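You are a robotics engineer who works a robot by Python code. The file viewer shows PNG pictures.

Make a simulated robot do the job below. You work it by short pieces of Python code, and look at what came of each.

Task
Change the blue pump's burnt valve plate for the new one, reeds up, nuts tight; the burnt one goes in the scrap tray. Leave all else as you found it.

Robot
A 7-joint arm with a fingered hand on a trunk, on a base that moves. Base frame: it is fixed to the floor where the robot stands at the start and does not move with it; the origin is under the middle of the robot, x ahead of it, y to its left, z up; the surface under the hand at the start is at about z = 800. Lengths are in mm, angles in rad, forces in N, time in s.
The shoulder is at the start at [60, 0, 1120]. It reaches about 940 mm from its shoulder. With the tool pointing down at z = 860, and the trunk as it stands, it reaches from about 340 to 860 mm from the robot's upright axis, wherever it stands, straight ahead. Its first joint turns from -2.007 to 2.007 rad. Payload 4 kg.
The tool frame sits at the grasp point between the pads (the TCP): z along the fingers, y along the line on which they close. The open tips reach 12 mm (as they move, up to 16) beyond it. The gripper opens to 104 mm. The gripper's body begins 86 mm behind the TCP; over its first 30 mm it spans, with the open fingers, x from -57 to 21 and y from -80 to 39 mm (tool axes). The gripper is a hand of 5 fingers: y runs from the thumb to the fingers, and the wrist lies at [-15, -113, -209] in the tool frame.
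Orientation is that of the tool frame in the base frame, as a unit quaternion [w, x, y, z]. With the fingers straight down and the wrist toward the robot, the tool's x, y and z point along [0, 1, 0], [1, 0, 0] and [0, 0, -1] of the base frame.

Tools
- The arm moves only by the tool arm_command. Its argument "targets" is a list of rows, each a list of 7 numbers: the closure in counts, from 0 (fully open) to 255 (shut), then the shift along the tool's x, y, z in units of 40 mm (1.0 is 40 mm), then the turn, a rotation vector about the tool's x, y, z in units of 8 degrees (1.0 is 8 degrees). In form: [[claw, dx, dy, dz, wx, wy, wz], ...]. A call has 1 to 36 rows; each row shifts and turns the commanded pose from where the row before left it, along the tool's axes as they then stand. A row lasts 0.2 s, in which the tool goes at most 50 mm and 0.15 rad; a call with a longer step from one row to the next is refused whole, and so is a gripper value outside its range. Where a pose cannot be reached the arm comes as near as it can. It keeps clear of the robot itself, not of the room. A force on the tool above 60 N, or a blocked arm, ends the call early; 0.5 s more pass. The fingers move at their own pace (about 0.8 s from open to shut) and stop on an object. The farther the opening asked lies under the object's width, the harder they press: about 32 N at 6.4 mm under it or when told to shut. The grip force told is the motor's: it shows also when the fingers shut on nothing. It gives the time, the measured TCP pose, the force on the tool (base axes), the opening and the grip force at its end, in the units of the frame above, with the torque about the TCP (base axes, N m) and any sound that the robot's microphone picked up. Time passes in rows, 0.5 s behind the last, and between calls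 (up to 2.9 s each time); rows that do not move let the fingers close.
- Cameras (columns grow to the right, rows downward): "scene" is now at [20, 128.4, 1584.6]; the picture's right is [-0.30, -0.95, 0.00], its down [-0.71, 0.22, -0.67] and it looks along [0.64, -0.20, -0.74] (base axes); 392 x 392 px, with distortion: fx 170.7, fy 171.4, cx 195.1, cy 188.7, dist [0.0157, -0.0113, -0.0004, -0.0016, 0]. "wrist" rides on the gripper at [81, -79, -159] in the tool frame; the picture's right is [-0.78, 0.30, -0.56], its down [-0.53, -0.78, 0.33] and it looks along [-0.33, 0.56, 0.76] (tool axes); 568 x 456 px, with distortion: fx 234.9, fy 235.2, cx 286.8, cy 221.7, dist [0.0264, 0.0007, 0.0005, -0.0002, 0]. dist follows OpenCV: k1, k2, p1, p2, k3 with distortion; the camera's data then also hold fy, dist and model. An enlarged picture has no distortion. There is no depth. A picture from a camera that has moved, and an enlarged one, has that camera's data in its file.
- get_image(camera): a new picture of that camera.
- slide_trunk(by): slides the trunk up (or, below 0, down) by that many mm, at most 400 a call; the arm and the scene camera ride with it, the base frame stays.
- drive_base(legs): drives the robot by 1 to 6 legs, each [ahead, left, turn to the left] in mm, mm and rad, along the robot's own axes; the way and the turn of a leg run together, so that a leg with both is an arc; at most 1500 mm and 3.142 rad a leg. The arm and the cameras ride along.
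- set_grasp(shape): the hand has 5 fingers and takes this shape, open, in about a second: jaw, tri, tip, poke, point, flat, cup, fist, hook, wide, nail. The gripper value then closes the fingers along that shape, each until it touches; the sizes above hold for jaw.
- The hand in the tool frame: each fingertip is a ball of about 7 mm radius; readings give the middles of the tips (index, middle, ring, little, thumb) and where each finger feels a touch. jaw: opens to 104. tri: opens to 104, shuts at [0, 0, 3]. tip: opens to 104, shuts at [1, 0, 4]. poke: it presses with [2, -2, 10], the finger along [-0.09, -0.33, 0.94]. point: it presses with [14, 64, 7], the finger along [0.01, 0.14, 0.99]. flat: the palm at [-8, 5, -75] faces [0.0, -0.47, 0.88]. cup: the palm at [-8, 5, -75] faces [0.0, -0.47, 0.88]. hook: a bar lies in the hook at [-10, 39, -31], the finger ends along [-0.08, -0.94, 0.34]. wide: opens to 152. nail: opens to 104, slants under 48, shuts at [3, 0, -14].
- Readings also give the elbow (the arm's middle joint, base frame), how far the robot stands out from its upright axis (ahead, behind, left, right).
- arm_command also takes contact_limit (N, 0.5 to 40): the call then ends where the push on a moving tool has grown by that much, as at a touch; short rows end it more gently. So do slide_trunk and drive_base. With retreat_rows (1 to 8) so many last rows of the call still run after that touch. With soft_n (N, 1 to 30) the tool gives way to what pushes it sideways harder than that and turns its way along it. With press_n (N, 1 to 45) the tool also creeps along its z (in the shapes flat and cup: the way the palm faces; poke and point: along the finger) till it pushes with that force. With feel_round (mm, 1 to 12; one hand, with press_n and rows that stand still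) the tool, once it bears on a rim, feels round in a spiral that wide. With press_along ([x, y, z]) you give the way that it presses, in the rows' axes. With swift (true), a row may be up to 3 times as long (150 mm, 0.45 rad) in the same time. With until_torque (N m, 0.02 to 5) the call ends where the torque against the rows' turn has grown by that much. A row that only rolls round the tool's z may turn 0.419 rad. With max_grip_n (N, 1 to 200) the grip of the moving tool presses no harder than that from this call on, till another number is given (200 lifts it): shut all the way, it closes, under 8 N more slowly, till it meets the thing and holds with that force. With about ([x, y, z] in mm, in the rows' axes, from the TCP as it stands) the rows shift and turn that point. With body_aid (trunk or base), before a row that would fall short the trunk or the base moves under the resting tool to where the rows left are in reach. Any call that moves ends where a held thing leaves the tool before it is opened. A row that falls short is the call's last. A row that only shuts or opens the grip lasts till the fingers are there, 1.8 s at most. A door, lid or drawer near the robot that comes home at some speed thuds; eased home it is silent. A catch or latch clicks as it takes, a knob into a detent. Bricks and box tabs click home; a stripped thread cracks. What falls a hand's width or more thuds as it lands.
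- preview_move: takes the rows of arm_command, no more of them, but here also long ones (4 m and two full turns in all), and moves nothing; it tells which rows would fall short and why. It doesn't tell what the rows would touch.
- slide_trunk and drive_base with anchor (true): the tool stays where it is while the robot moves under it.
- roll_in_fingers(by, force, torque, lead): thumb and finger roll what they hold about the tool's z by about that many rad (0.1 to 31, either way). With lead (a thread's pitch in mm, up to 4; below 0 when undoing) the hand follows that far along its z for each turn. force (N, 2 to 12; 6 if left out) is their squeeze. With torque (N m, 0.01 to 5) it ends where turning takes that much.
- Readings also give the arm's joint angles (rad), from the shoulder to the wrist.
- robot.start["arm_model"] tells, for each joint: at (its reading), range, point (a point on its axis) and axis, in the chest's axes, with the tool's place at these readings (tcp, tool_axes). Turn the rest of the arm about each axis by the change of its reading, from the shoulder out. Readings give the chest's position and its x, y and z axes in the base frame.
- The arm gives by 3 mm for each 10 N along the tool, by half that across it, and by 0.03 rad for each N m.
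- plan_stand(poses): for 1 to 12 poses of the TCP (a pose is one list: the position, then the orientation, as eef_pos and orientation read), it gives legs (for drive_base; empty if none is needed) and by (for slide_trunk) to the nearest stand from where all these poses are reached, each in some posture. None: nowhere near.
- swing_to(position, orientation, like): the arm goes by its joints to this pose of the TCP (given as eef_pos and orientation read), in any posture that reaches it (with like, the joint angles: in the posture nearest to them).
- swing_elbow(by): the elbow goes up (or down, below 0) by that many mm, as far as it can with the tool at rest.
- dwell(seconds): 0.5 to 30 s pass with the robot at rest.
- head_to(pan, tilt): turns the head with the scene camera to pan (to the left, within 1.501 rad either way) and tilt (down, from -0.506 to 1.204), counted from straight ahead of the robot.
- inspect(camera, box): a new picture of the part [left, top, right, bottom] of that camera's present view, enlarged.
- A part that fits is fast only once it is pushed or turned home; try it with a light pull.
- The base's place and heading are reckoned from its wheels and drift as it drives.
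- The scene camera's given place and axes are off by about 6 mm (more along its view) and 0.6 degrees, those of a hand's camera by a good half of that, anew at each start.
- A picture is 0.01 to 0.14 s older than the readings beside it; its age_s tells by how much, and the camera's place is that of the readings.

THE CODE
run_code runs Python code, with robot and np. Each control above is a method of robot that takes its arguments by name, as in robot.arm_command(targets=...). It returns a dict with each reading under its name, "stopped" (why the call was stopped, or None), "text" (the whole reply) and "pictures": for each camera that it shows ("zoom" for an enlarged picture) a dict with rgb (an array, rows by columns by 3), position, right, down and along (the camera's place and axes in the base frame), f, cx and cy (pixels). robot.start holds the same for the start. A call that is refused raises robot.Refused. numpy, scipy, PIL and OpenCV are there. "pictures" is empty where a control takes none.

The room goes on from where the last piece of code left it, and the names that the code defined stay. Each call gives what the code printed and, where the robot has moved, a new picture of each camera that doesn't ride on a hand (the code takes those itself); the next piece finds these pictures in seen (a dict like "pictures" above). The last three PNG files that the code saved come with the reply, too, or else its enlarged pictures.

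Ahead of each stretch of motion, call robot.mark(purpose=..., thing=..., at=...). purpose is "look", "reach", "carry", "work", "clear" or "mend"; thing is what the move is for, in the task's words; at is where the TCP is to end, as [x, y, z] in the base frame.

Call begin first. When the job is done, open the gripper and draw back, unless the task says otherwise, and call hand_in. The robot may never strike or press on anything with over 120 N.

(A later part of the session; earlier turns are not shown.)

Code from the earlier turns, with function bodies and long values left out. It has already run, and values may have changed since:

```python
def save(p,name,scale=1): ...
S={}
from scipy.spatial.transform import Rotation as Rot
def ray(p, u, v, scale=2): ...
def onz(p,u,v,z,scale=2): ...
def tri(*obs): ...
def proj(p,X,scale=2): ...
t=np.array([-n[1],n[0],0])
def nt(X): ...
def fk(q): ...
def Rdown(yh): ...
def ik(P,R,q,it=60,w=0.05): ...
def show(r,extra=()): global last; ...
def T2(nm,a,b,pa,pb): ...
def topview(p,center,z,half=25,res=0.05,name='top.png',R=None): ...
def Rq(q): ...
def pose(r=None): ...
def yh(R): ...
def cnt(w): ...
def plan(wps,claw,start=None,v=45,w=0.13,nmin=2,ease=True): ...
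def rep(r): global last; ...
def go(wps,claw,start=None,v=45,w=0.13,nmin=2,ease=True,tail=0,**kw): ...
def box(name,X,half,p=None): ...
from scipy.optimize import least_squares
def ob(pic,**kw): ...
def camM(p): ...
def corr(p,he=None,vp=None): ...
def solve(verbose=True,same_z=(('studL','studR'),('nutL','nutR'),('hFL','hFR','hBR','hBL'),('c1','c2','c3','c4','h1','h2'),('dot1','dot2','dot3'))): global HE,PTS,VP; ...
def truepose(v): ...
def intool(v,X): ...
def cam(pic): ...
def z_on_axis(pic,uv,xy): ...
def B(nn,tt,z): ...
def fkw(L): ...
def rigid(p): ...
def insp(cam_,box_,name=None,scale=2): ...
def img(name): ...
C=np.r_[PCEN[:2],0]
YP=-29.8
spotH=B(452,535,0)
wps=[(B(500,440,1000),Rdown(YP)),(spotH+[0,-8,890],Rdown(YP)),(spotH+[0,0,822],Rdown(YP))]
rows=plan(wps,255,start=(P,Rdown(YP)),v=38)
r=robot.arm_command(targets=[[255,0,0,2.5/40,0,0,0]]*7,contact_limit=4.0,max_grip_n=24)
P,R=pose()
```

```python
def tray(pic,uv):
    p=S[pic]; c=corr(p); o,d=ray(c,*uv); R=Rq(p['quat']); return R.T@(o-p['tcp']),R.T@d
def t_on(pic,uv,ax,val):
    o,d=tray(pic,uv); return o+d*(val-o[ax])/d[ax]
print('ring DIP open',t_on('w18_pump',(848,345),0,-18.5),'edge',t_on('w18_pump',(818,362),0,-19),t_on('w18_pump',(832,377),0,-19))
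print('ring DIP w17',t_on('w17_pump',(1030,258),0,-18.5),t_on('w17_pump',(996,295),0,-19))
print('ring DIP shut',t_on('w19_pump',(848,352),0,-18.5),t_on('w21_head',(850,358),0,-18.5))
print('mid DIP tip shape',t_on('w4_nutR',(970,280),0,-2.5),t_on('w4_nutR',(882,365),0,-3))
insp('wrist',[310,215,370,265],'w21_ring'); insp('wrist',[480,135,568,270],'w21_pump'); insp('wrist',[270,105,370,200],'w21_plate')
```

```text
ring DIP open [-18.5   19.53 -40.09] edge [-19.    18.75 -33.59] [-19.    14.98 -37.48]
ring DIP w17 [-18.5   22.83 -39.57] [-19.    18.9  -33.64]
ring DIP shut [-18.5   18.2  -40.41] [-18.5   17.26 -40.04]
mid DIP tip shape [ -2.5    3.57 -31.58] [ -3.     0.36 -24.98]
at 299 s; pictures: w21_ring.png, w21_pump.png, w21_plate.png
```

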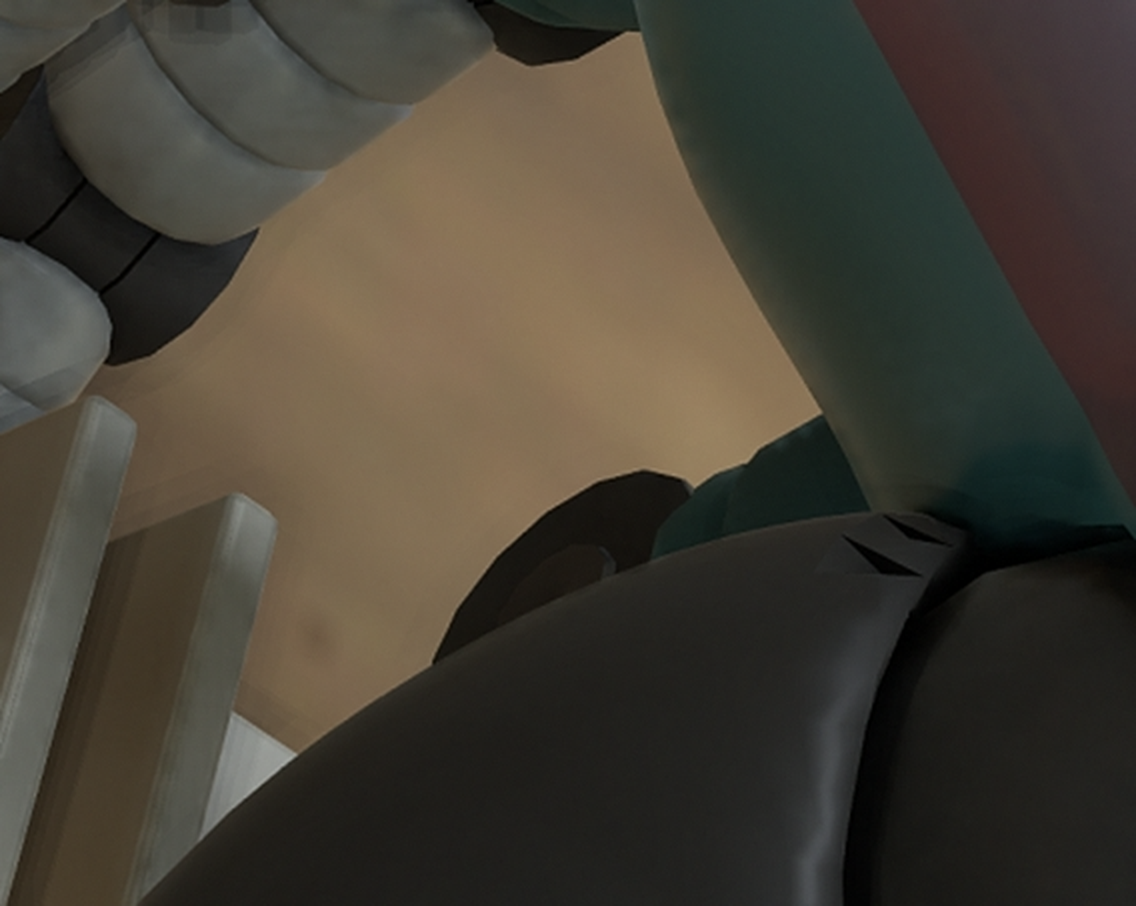

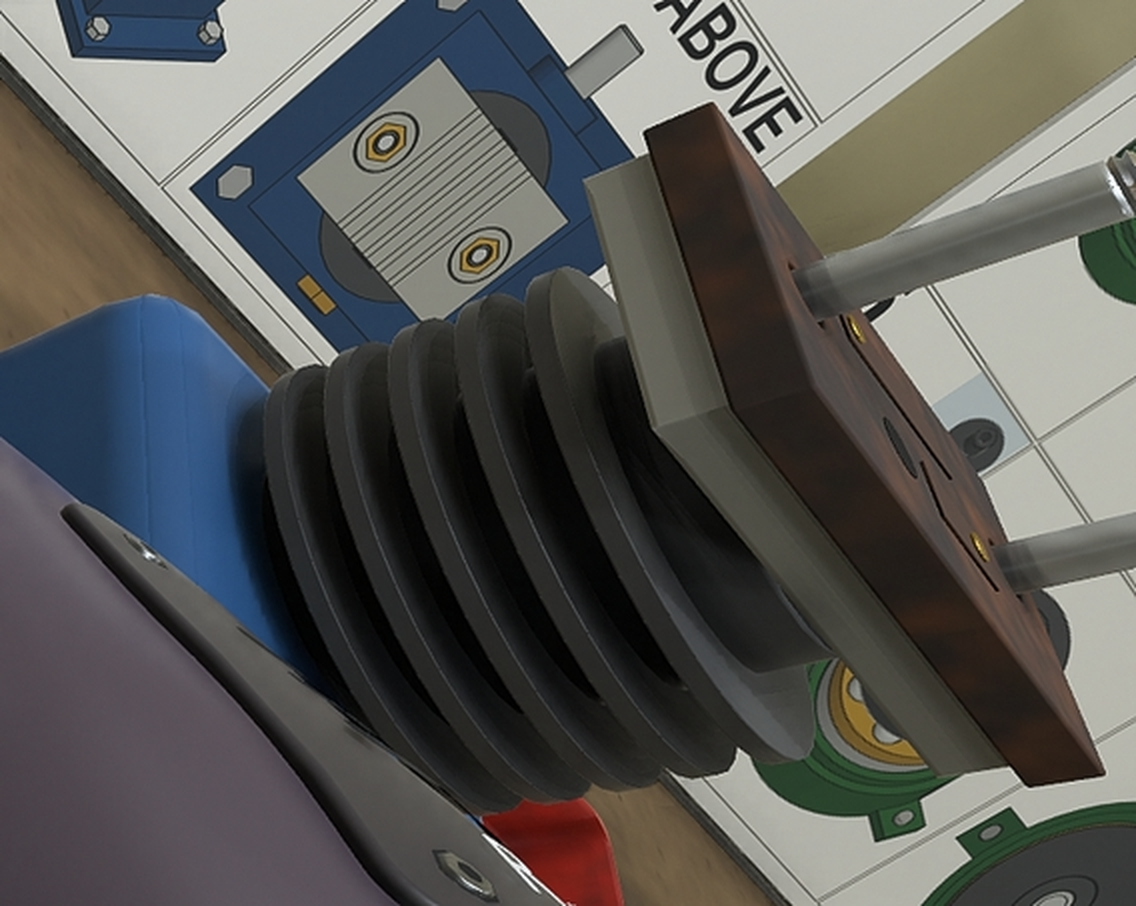

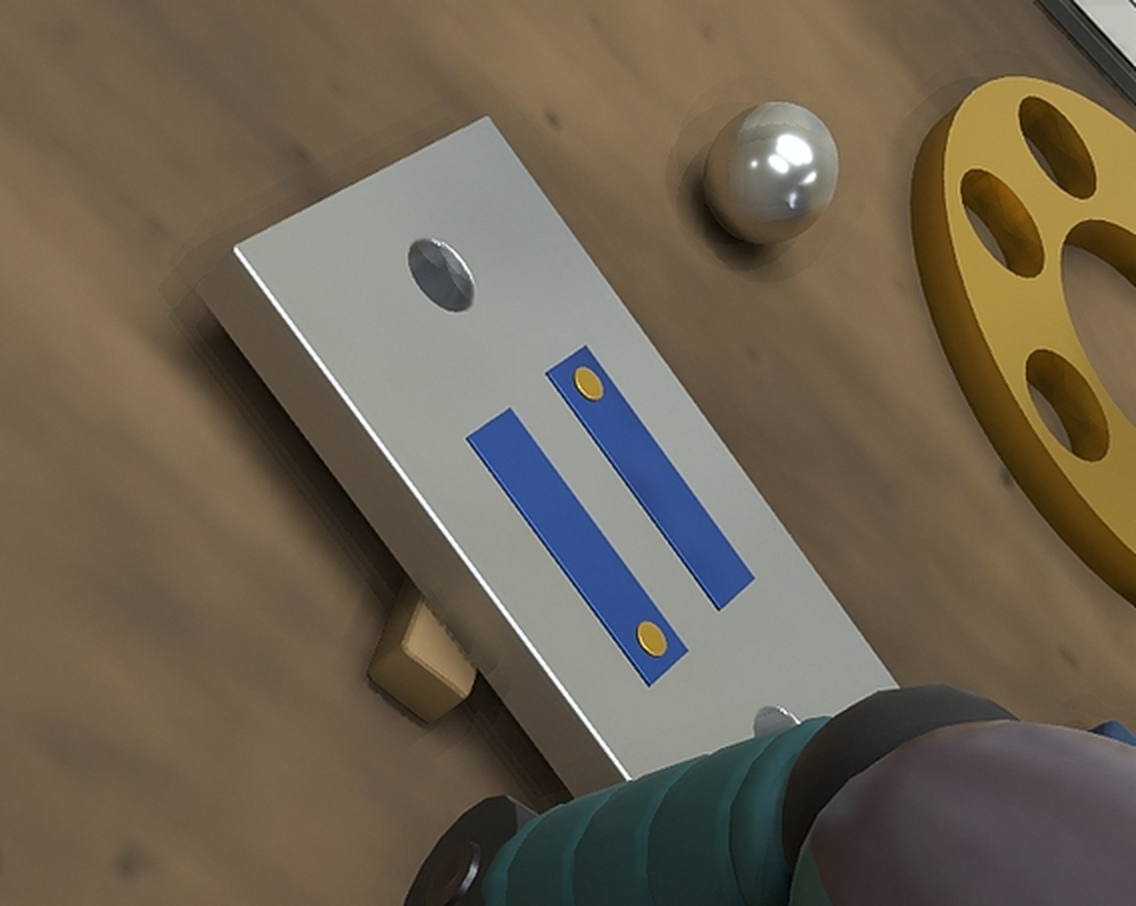

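```python
P=S['w21']['tcp']; placeH=P.copy()
robot.mark(purpose='clear',thing='pump head',at=list(P+[0,0,40]))
r=robot.arm_command(targets=[[255,0,0,0.8/40,0,0,0],[cnt(74),0,0,0,0,0,0],[cnt(74),0,0,0,0,0,0]],max_grip_n=24); rep(r)
img('w22'); box('w22_head',P,110)
```

```text
t 300.4 stop None P [660.3 231.4 814.1] yh -29.74 zax [   -3.     1. -1000.] F [-0.1, 0.3, 0.7] T [-0.02, 0.0, 0.03] w 75.2 g 0.1 {'mean force': [0.08, -0.04, -0.04], "joints allow a turn about the tool's z of": [5.411, -4.189]}
   tips [[9.0, 43.5, 4.1], [-9.2, 44.1, 4.1], [-24.4, -6.5, -56.3], [-35.7, -8.4, -62.2], [-0.2, -45.7, 3.1]] q [0.229, 1.0, 0.616, 1.864, 1.229, -0.85, -0.885] chest [104.6, 166.4, 1120.0]
at 300 s; pictures: scene, w22.png, w22_head.png
```

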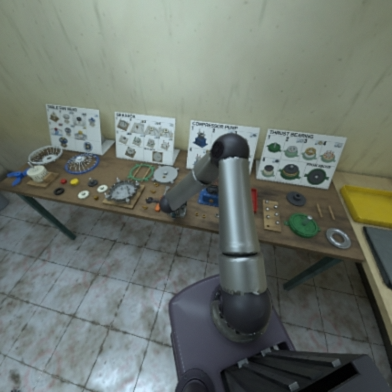

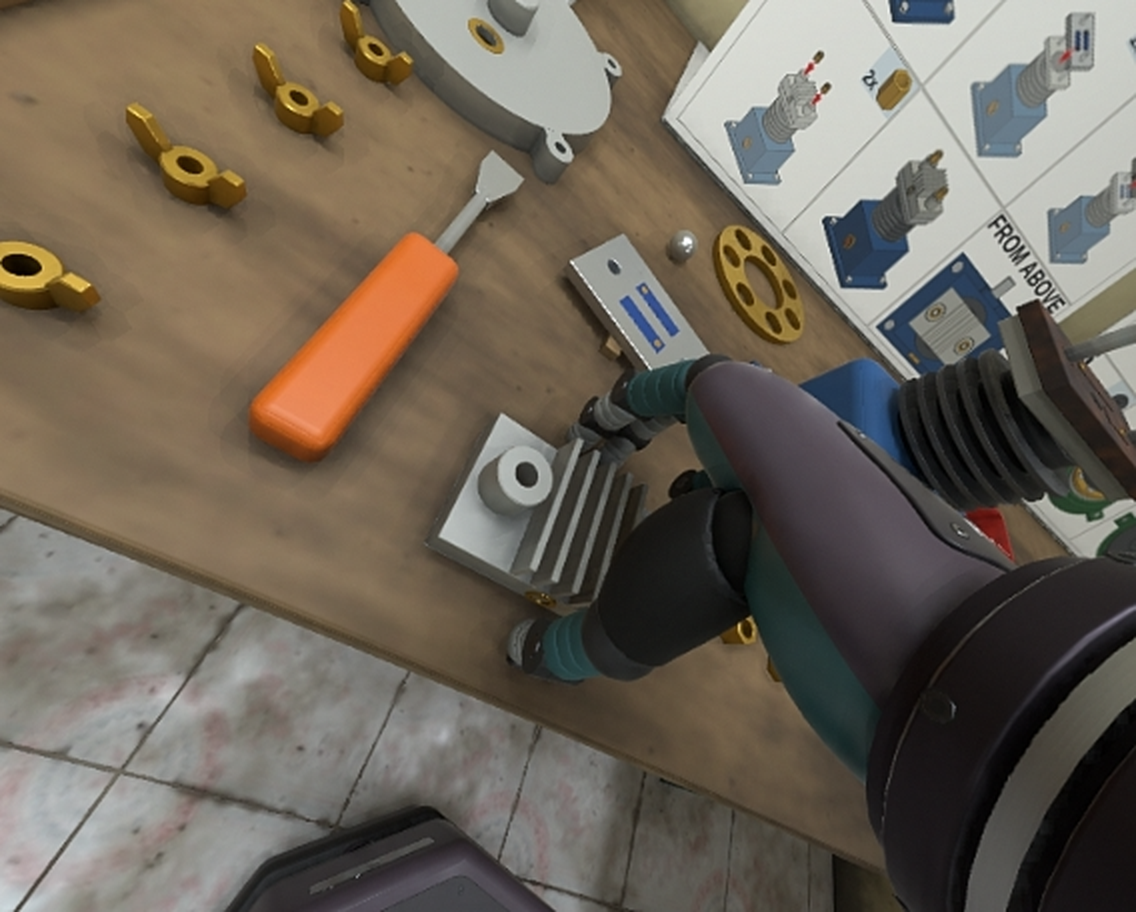

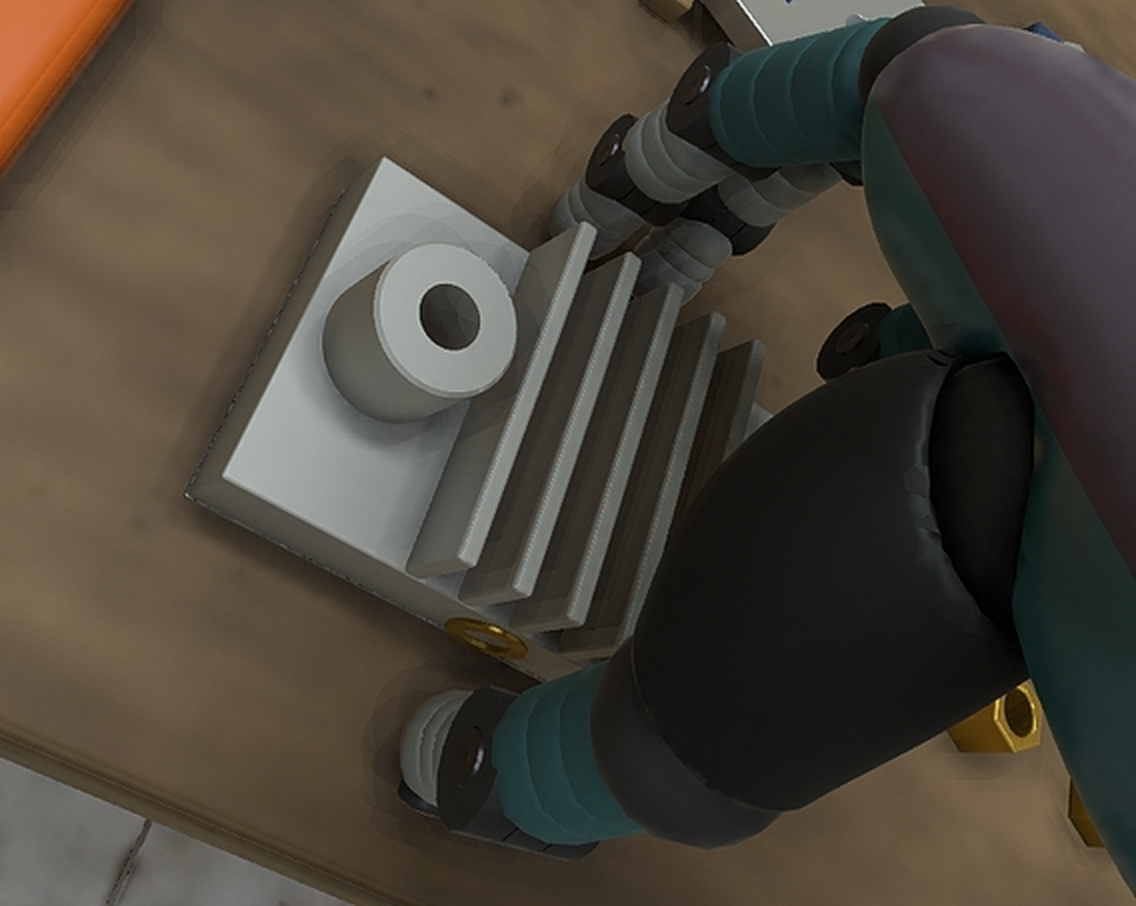

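```python
P0=np.array([661.0,231.2,813.7]); Cb=C+Rdown(YP)@[4,0.5,0]
robot.mark(purpose='reach',thing='burnt valve plate',at=list(Cb+[0,0,943]))
go([(P0+[0,0,45],Rdown(YP)),(B(490,475,992),Rdown(YP)),(Cb+[0,0,1008],Rdown(YP))],cnt(74),start=(P0,Rdown(YP)),v=42)
r=robot.set_grasp(shape='jaw'); rep(r)
img('w23'); box('w23_pump',C+[0,0,955],85); insp('wrist',[240,290,370,410],'w23_tray')
```

```text
11 rows
t 303.8 stop None P [ 696.4   18.2 1006.2] yh -29.74 zax [   -3.     1. -1000.] F [0.4, 0.6, -0.3] T [0.02, 0.03, 0.0] w 75.2 g 0.0 {"joints allow a turn about the tool's z of": [2.443, -0.698]}
   tips [[9.0, 43.5, 4.1], [-9.2, 44.1, 4.1], [-25.4, -7.3, -55.0], [-35.7, -8.4, -62.2], [-0.2, -45.7, 3.1]] q [0.845, 0.627, 0.817, 1.742, 1.89, -0.611, -1.937] chest [104.4, 166.5, 1119.3]
t 304.7 stop None P [ 696.5   18.2 1006.2] yh -29.74 zax [   -3.     1. -1000.] F [-0.2, 0.4, 0.2] T [-0.02, -0.02, -0.01] w 96.0 g 0.1 {}
   tips [[5.8, 57.7, 3.1], [-10.3, 59.0, 3.7], [-27.3, 52.8, 0.4], [-43.1, 47.8, -15.4], [-0.5, -59.2, 1.1]] q [0.845, 0.627, 0.817, 1.742, 1.89, -0.611, -1.937] chest [104.4, 166.5, 1119.3]
at 306 s; pictures: scene, w23.png, w23_pump.png, w23_tray.png
```

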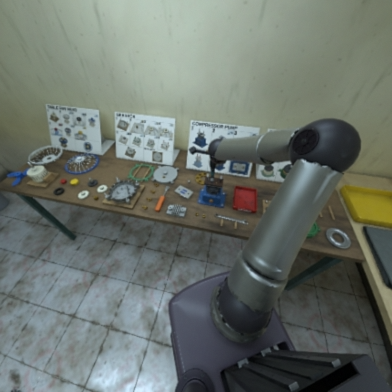

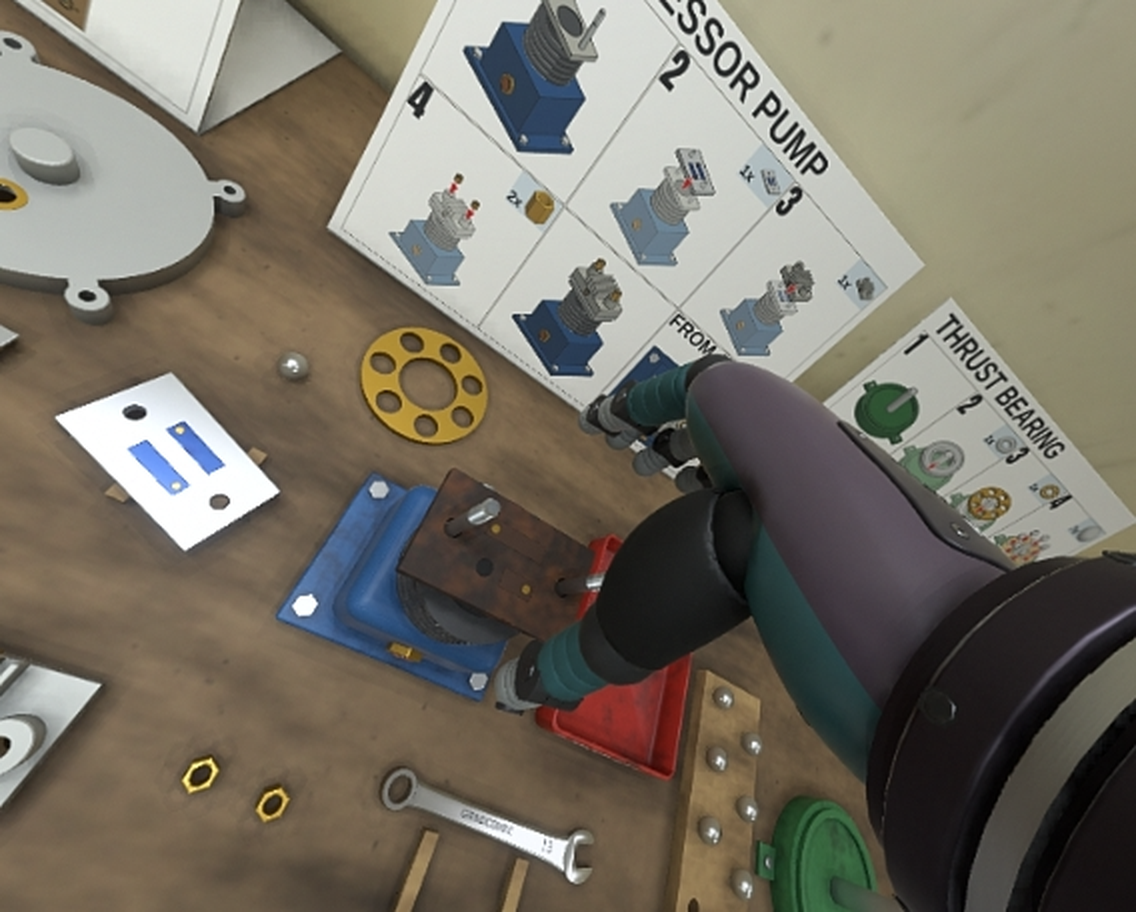

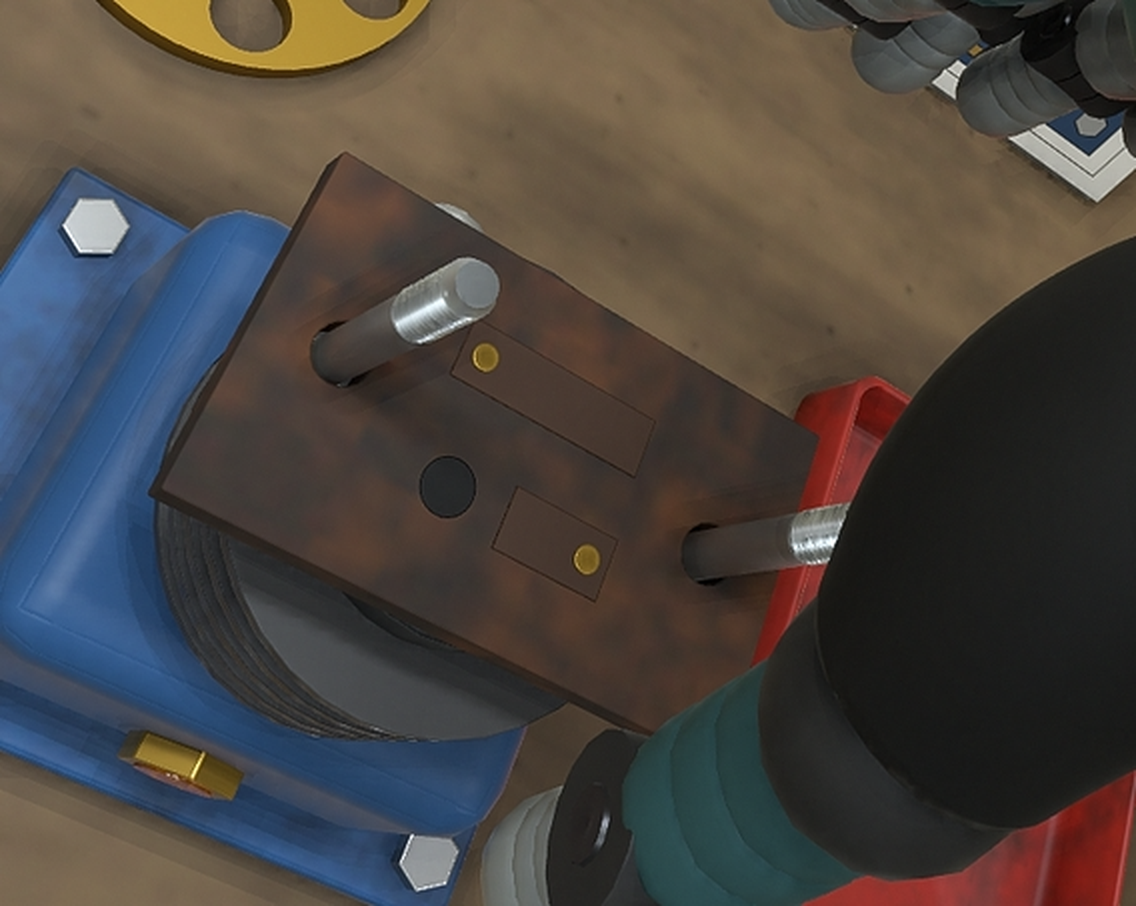

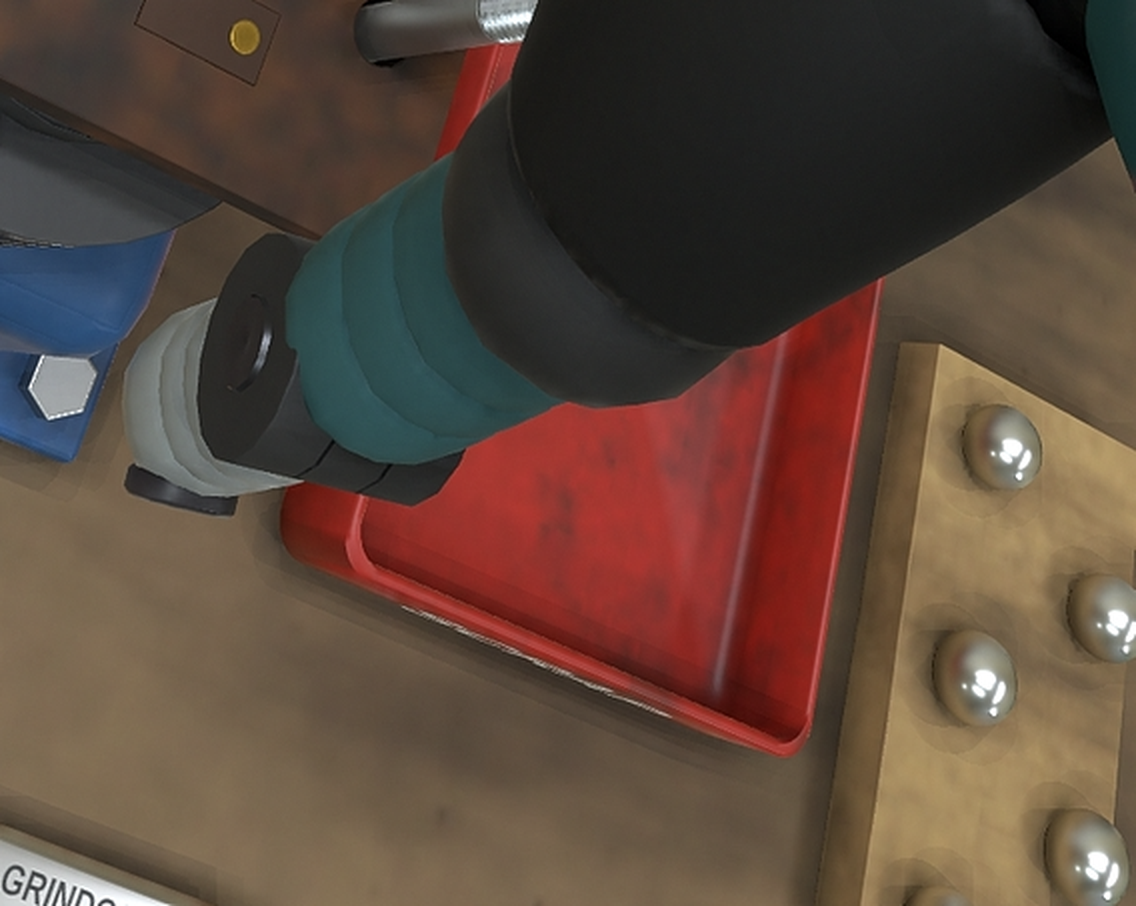

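```python
ob('w23_pump',studL=(476,284),boltFR=(430,861),boltBL=(95,224),plFLb=(150,494))
ob('w23',h1=(134,412),h2=(219,502),c1=(55,416),c2=(172,373),c3=(280,491),c4=(185,550),boltFL=(305,605),nL=(200,775),nR=(273,805),ring=(401,790))
solve(False); Pt,Rt=truepose('w23'); print(Pt,yh(Rt),Rt[:,2])
for nm,obs in dict(FL=[('w23_tray',(352,568)),('w5_all',(455,370)),('w1_span',(884,270)),('w0_span',(912,312))],FR=[('w23_tray',(800,752)),('w5_all',(8,210)),('w0',(435,543))],BL=[('w23_pump',(870,380)),('w3_pump',(815,94)),('w0',(497,388))]).items():
    X,e=tri(*[(cam(p),*uv) for p,uv in obs]); print(nm,nt(X),e)
print('BR',nt(onz(cam('w0'),548,470,825)))
for nm,uv in dict(FL=(162,484),BL=(345,152),BR=(818,437)).items(): print(nm,onz(cam('w23_pump'),*uv,944.2))
```

```text
cost 67.58439865981451 HE [ 0.55 -1.06 -2.07] [-6.39 -1.97 -1.77] sd [0.39 0.5  0.78] [1.92 1.42 2.37]
[(('hFRb', 'w1_pump'), [2.1, -1.4]), (('hFR', 'w8_pump'), [3.0, -2.2]), (('hFLb', 'w11_pump'), [2.2, -0.6]), (('c2', 'w5_all'), [0.3, 2.5])]
[ 696.65   18.88 1006.05] -29.695508556215863 [-0.  0. -1.]
FL [538.26 239.73 832.15] [1.52, 0.89, 0.47, 1.02]
FR [538.3  120.02 828.16] [2.09, 1.48, 3.37]
BL [695.17 238.3  827.16] [0.15, 0.04, 0.14]
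BR [698.51 122.81 825.  ]
FL [692.64  70.12 944.2 ]
BL [740.25  42.67 944.2 ]
BR [693.13 -39.8  944.2 ]
at 306 s; pictures: none, as the robot has not moved
```

```python
YP=-29.7; PCEN=(PTS['studL']+PTS['studR'])/2; C=np.r_[PCEN[:2],0]; Cb=C+Rdown(YP)@[4,0.3,0]
go([(Cb+[0,0,975],Rdown(YP)),(Cb+[0,0,943.2],Rdown(YP))],(0,cnt(72),0,0.6),start=(Pt,Rt),v=16,max_grip_n=20)
r=robot.arm_command(targets=[[cnt(46),0,0,0,0,0,0]]*3,max_grip_n=20); rep(r)
img('w24'); box('w24_pump',C+[0,0,950],110)
```

```text
6 rows
t 309.9 stop None P [696.1  15.9 944.5] yh -29.74 zax [    3.    -1. -1000.] F [-0.2, 0.1, 0.7] T [-0.03, 0.03, -0.01] w 72.9 g 0.0 {"joints allow a turn about the tool's z of": [5.76, -0.698]}
   tips [[6.4, 42.9, 3.9], [-11.4, 42.1, 4.1], [-27.7, 43.6, -0.2], [-41.7, 42.2, -12.3], [0.2, -42.7, 3.6]] q [0.756, 0.714, 0.679, 1.785, 1.639, -0.518, -1.681] chest [104.6, 166.5, 1119.3]
t 311.7 stop None P [696.3  15.7 944.6] yh -29.74 zax [    4.    -2. -1000.] F [1.1, -0.3, 0.3] T [-0.04, -0.04, 0.0] w 48.3 g 9.9 {'mean force': [0.49, -0.13, -0.03], 'touch': [[5.5, 27.0, 4.2], [-10.3, 26.2, 3.5], [-26.7, 25.9, 1.0], None, [-0.5, -28.9, 2.5]], "joints allow a turn about the tool's z of": [5.76, -0.698]}
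   tips [[5.9, 32.0, 3.9], [-10.7, 32.7, 3.5], [-27.6, 31.9, 0.2], [-42.8, 27.6, -11.8], [0.1, -35.1, 3.1]] q [0.754, 0.712, 0.677, 1.785, 1.635, -0.518, -1.677] chest [104.7, 166.4, 1119.3]
at 312 s; pictures: scene, w24.png, w24_pump.png
```

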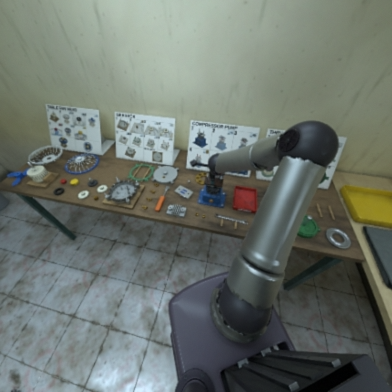

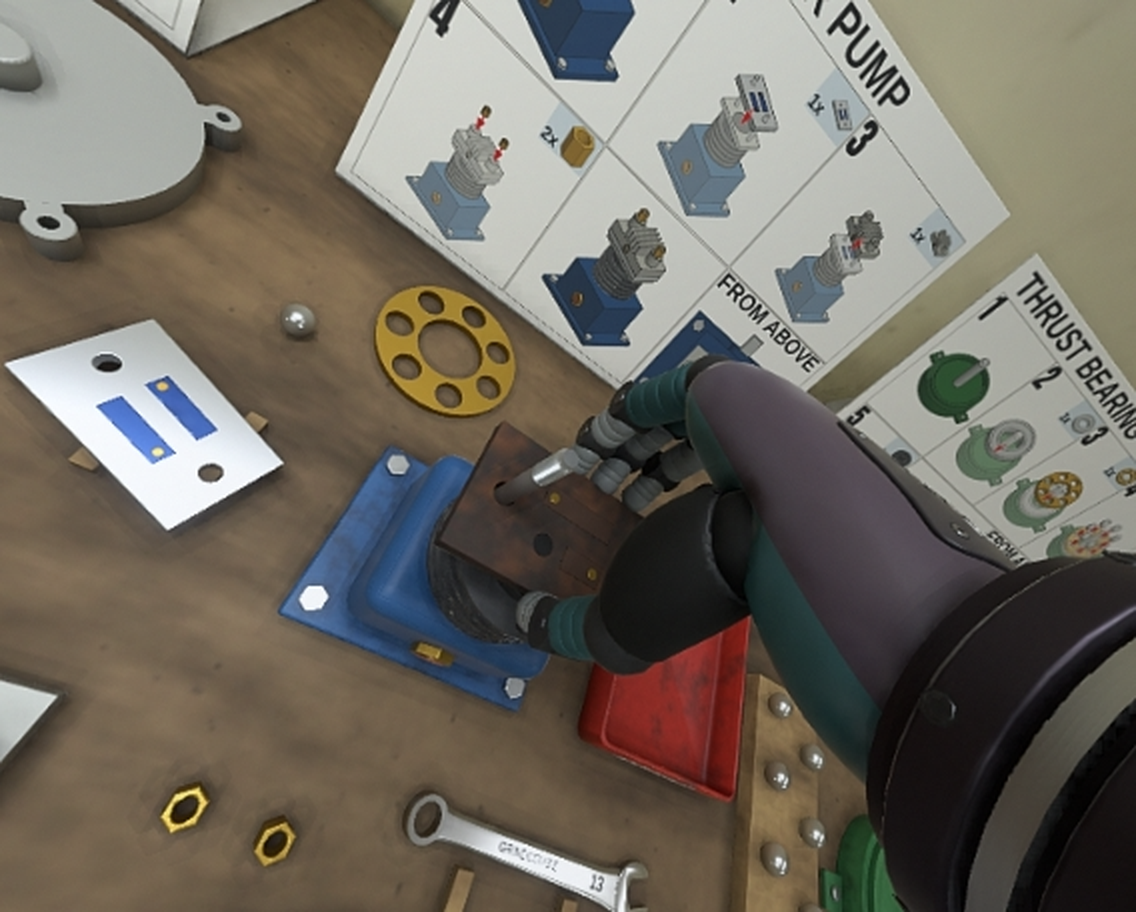

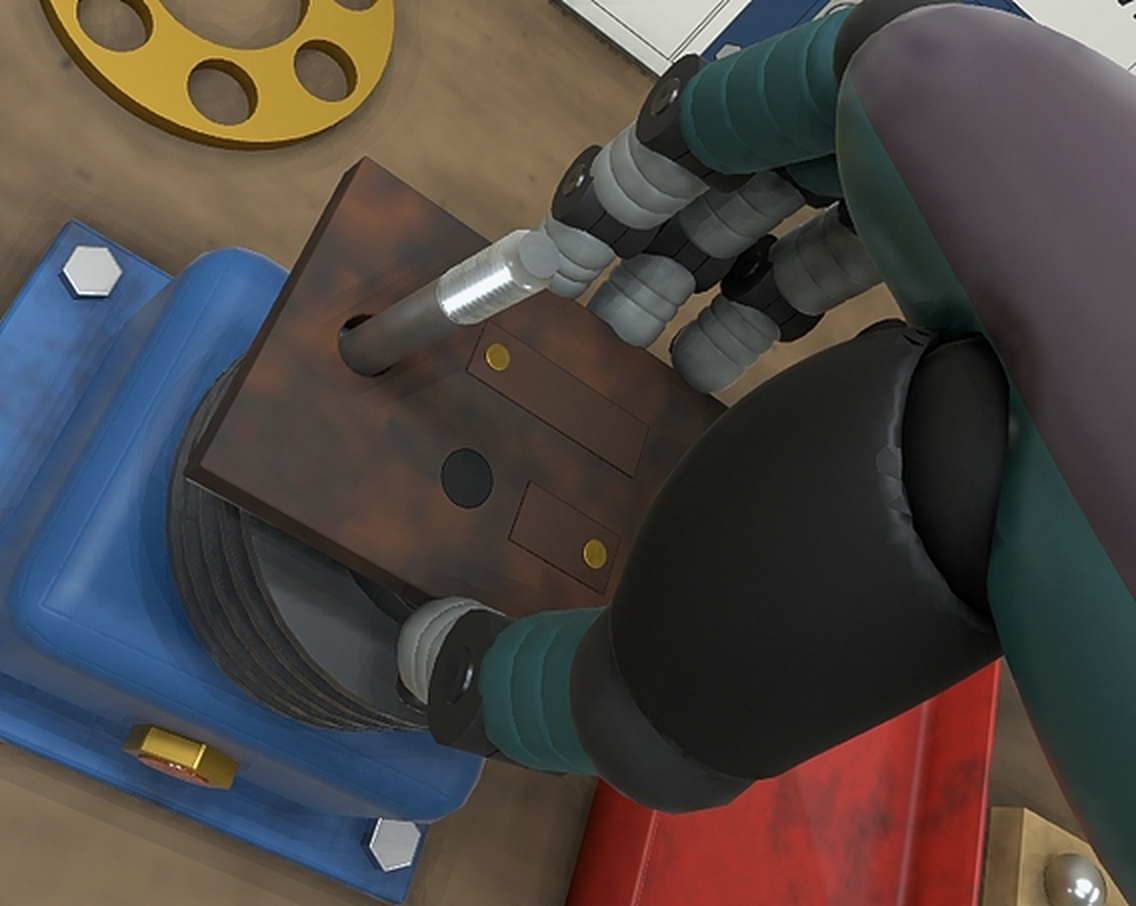

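```python
Ptray=B(617,184,0)
robot.mark(purpose='carry',thing='burnt valve plate',at=list(Ptray+[0,0,813]))
cP=cnt(41)
r=robot.arm_command(targets=[[cP,0,0,0,0,0,0],[cP,0,0,-2.5/40,0,0,0]]+[[cP,0,0,-5/40,0,0,0]]*13,max_grip_n=18,contact_limit=10); rep(r)
img('w25'); P,R=pose(); box('w25_pump',P+[0,0,-15],110)
```

```text
t 315.2 stop None P [ 693.7   18.6 1011.8] yh -29.74 zax [    3.    -1. -1000.] F [0.3, -0.1, -3.3] T [0.03, -0.05, -0.03] w 46.3 g 18.1 {'touch': [[5.6, 26.6, 3.8], [-11.1, 27.5, 5.3], [-28.3, 26.4, 6.0], None, [-0.9, -29.4, 2.3]], "joints allow a turn about the tool's z of": [2.443, -0.698]}
   tips [[5.9, 32.0, 3.9], [-10.3, 31.6, 5.4], [-27.6, 28.0, -1.6], [-42.3, 26.2, -11.6], [-1.2, -33.2, 3.6]] q [0.859, 0.607, 0.822, 1.752, 1.901, -0.604, -1.944] chest [104.6, 166.4, 1119.3]
at 315 s; pictures: scene, w25.png, w25_pump.png
```

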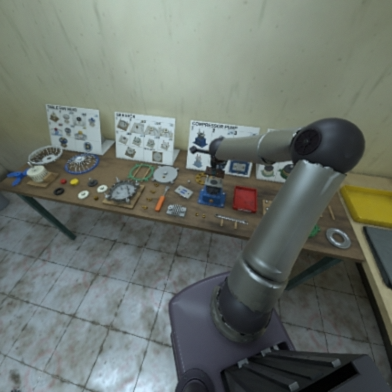

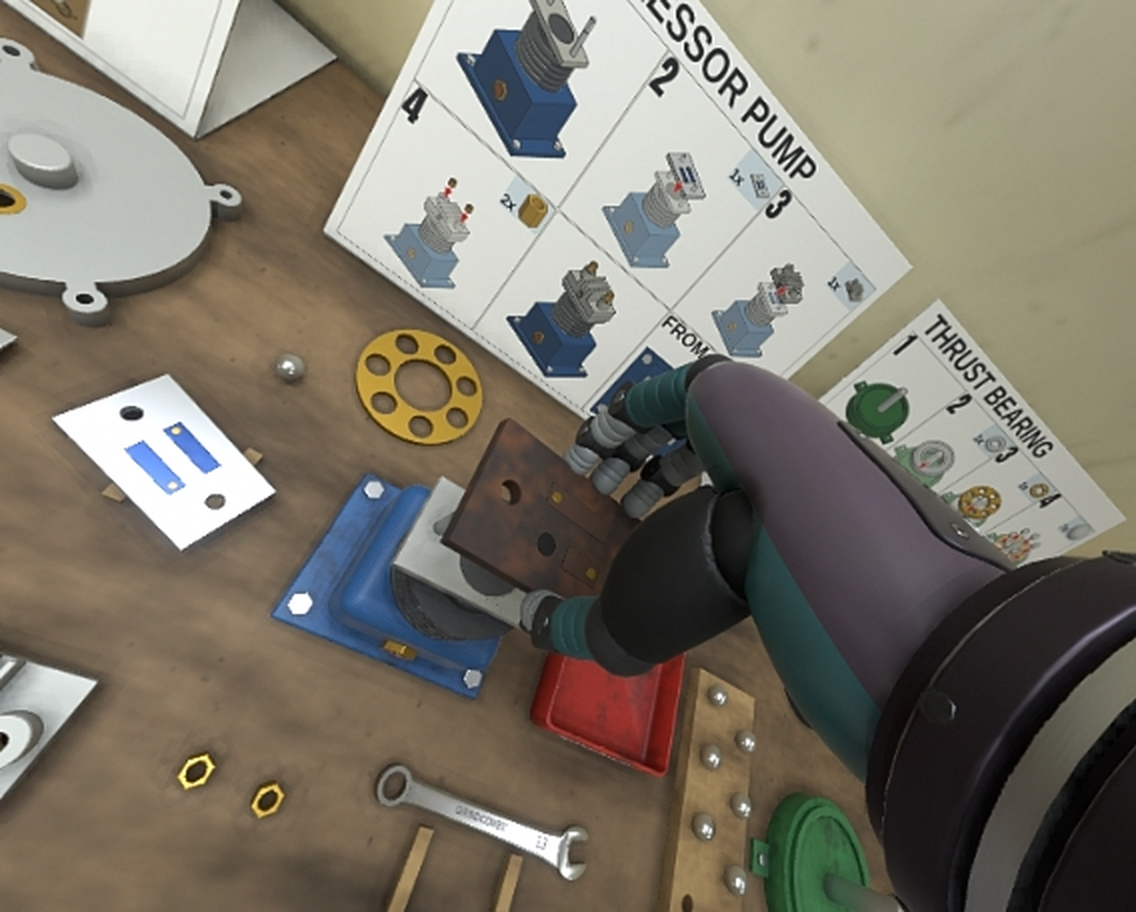

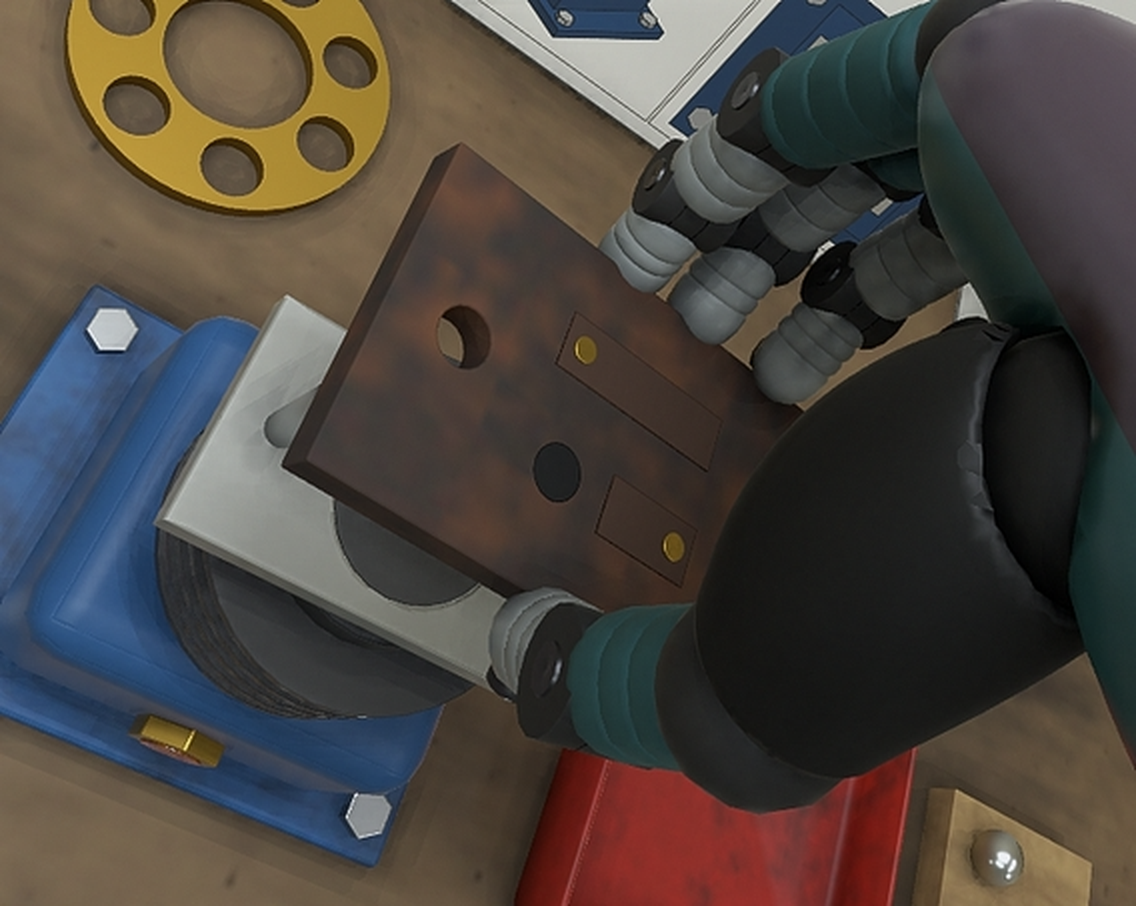

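```python
# plate model (x toward left stud, y away from the robot, z down; origin middle of the top face)
ex=(PTS['h1']-PTS['h2']); ex/=np.linalg.norm(ex); ez=np.array([0,0,-1.]); ey=np.cross(ez,ex); NPC=(PTS['h1']+PTS['h2'])/2
for k in ('c1','c2','c3','c4','h1','h2','riv','riv2'): print(k,np.array([ex,ey,ez])@(PTS[k]-NPC))
PM=dict(FL=(48,-27.7,0),BL=(48,27.7,0),BR=(-48,27.7,0),FR=(-48,-27.7,0),hL=(34,0,0),hR=(-34,0,0),rB=(14,10,-0.8),rF=(-14,-10,-0.8),FLb=(48,-27.7,8))
def fit_in_tool(model,obs,x0=np.zeros(6)):
    def res(x):
        Rm=Rot.from_rotvec(x[3:]).as_matrix(); r=[]
        for pic,k,uv in obs:
            p=S[pic]; X=p['tcp']+Rq(p['quat'])@(x[:3]+Rm@np.array(model[k],float)); r+=list((proj(corr(p),X)[0]-uv)/max(1,p['f']/1500))
        return np.array(r)
    o=least_squares(res,x0); sd=np.sqrt(np.diag(np.linalg.inv(o.jac.T@o.jac)))*1.2
    print('in tool',o.x[:3],'deg',np.degrees(o.x[3:]),'sd',sd[:3],np.degrees(sd[3:]),'res',np.round(o.fun,1)); return o.x
fit_in_tool(PM,[('w24_pump','FL',(203,466)),('w24_pump','BL',(366,156)),('w24_pump','hL',(367,346)),('w24_pump','rB',(497,356)),('w24_pump','rF',(595,553))])
fit_in_tool(PM,[('w25_pump','FL',(300,462)),('w25_pump','BL',(461,143)),('w25_pump','hL',(463,337)),('w25_pump','rB',(585,350)),('w25_pump','rF',(674,547))])
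for pic,uvs in (('w12_plate',[(257,490),(299,533),(786,473),(825,514)]),('w17_plate',[(312,460),(371,488),(774,317),(817,343)])):
    print([np.array([ex,ey,ez])@(onz(cam(pic),*uv,808.3)-NPC) for uv in uvs])
```

```text
c1 [ 47.47 -27.61   0.02]
c2 [47.64 27.74  0.01]
c3 [-47.9   27.69   0.04]
c4 [-48.09 -27.69  -0.  ]
h1 [34.04 -0.   -0.01]
h2 [-34.04  -0.     0.01]
riv [-14.08 -10.04  -0.75]
riv2 [13.96 10.05 -0.7 ]
in tool [-3.06 -1.15  1.23] deg [-0.28  0.4   0.63] sd [0.26 0.34 0.58] [0.73 0.59 0.2 ] res [-0.7 -0.3 -1.2 -0.2  1.7  0.3  0.9  0.8 -0.7 -0.6]
in tool [-3.49 -0.79  1.41] deg [-0.83  5.93 -0.19] sd [0.27 0.34 0.57] [0.63 0.48 0.19] res [ 0.3 -0.8 -0.6 -0.8 -0.5  1.8  1.2  0.2 -0.4 -0.3]
[array([  2.01, -34.88,   8.41]), array([ -5.71, -31.75,   8.41]), array([-13.13,  34.8 ,   8.41]), array([-21.55,  38.34,   8.41])]
[array([  2.8 , -34.62,   8.41]), array([ -6.2 , -31.32,   8.41]), array([-13.14,  35.37,   8.41]), array([-21.97,  38.17,   8.41])]
at 315 s; pictures: none, as the robot has not moved
```

```python
P=np.array([695.0,17.8,1011.5])
wps=[(P-25*t+[0,0,6],Rdown(YP)),(B(610,225,1000),Rdown(YP)),(Ptray+[0,0,900],Rdown(YP)),(Ptray+[0,0,826],Rdown(YP))]
rows=plan(wps,cP,start=(P,Rdown(YP)),v=36); print(robot.preview_move(targets=rows)['text'])
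r=robot.arm_command(targets=rows,max_grip_n=18); rep(r)
img('w26')
```

```text
every row is in reach
fingertips at the last pose, as now bent (base frame): [[654.0, -167.0, 822.0], [646.0, -182.0, 821.0], [634.0, -195.0, 827.0], [625.0, -207.0, 838.0], [595.0, -141.0, 823.0]]
t 318.0 stop None P [ 625.5 -156.   826.6] yh -29.74 zax [    3.    -1. -1000.] F [-0.1, 0.4, -3.5] T [0.02, -0.02, 0.01] w 46.3 g 18.0 {'touch': [[5.3, 26.6, 4.1], [-10.9, 27.2, 4.0], [-27.0, 25.5, 5.8], None, [-0.6, -29.2, 2.6]], "joints allow a turn about the tool's z of": [6.109, -2.967]}
   tips [[6.5, 31.2, 3.8], [-11.3, 31.5, 4.0], [-28.8, 27.2, 0.1], [-42.3, 26.2, -11.6], [-0.1, -34.0, 3.2]] q [1.105, 1.011, 0.593, 1.709, 1.07, -0.288, -1.543] chest [104.0, 165.3, 1119.8]
at 318 s; pictures: scene, w26.png
```

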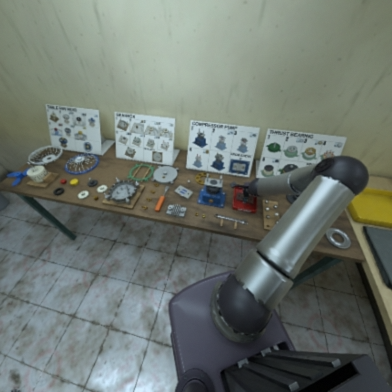

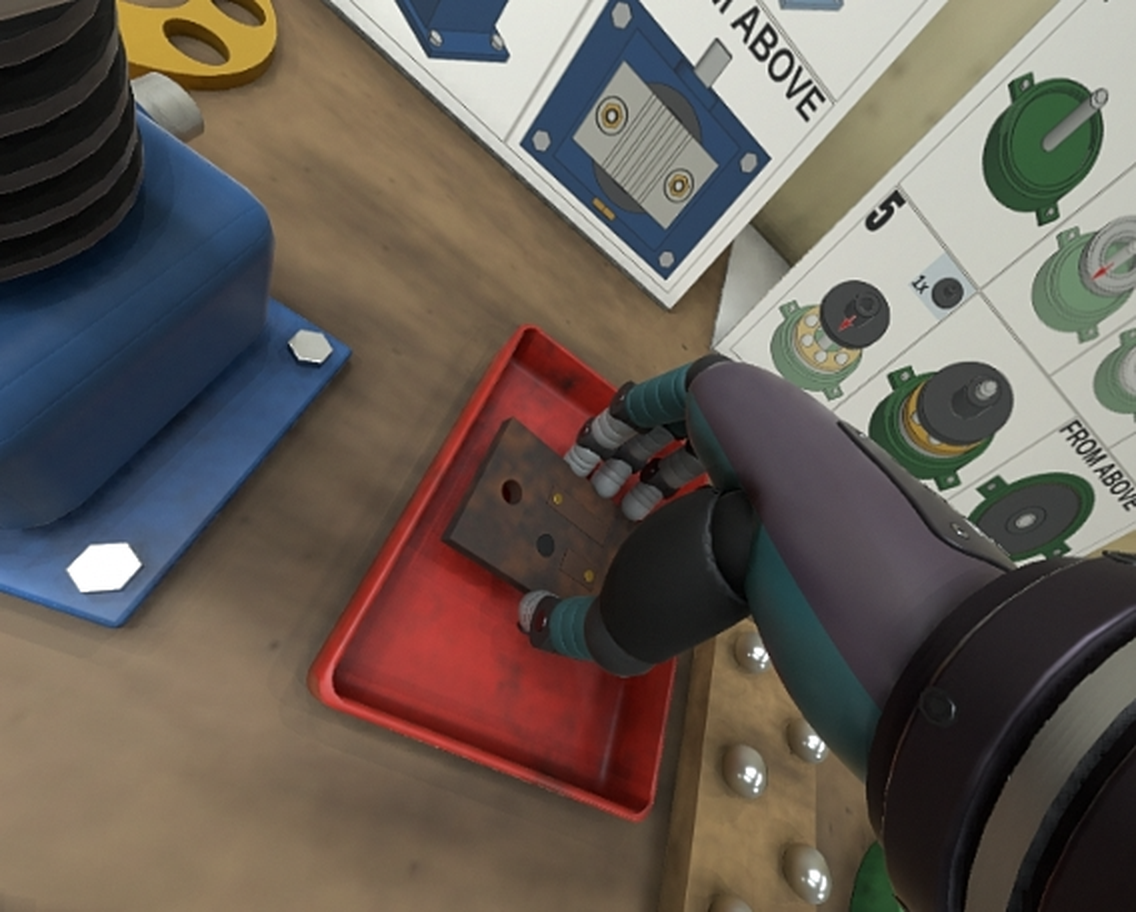

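```python
r=robot.arm_command(targets=[[cP,0,0,2.5/40,0,0,0]]*8,contact_limit=4.5,max_grip_n=18); rep(r)
P,R=pose()
robot.mark(purpose='clear',thing='burnt valve plate',at=list(P+[0,0,40]))
r=robot.arm_command(targets=[[cnt(72),0,0,0,0,0,0]]*2,max_grip_n=18); rep(r)
img('w27')
```

```text
t 319.6 stop stopped in row 5: the force on the tool changed by as much as was asked; the commanded pose now lies on the row's line, as far along as the tool got P [ 626.7 -155.8  820. ] yh -29.59 zax [    1.    -6. -1000.] F [-0.5, 0.9, -0.5] T [-0.12, 0.03, -0.02] w 46.2 g 18.0 {'touch': [[5.5, 27.1, 4.0], [-11.5, 26.3, 4.3], [-26.5, 25.9, 5.8], None, [-0.4, -28.9, 3.2]], "joints allow a turn about the tool's z of": [6.109, -2.967], 'stopped in row 5': "the force on the tool changed by as much as was asked; the commanded pose now lies on the row's line, as far along as the tool got"}
   tips [[6.5, 31.2, 3.8], [-11.3, 31.5, 4.0], [-28.8, 27.2, 0.1], [-42.3, 26.2, -11.6], [-0.1, -34.0, 3.2]] q [1.114, 1.033, 0.606, 1.707, 1.026, -0.305, -1.518] chest [103.8, 165.5, 1119.8]
t 320.8 stop None P [ 624.1 -157.   820.8] yh -29.74 zax [    3.    -1. -1000.] F [-0.1, -0.4, 0.5] T [-0.06, -0.02, -0.01] w 74.2 g 0.0 {'mean force': [0.14, 0.43, 0.03], "joints allow a turn about the tool's z of": [6.109, -2.967]}
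   tips [[5.5, 42.9, 4.0], [-11.9, 42.8, 5.0], [-28.1, 42.7, 0.5], [-42.8, 45.3, -13.3], [0.3, -43.3, 2.9]] q [1.117, 1.033, 0.604, 1.707, 1.026, -0.3, -1.518] chest [103.7, 165.5, 1119.8]
at 321 s; pictures: scene, w27.png
```

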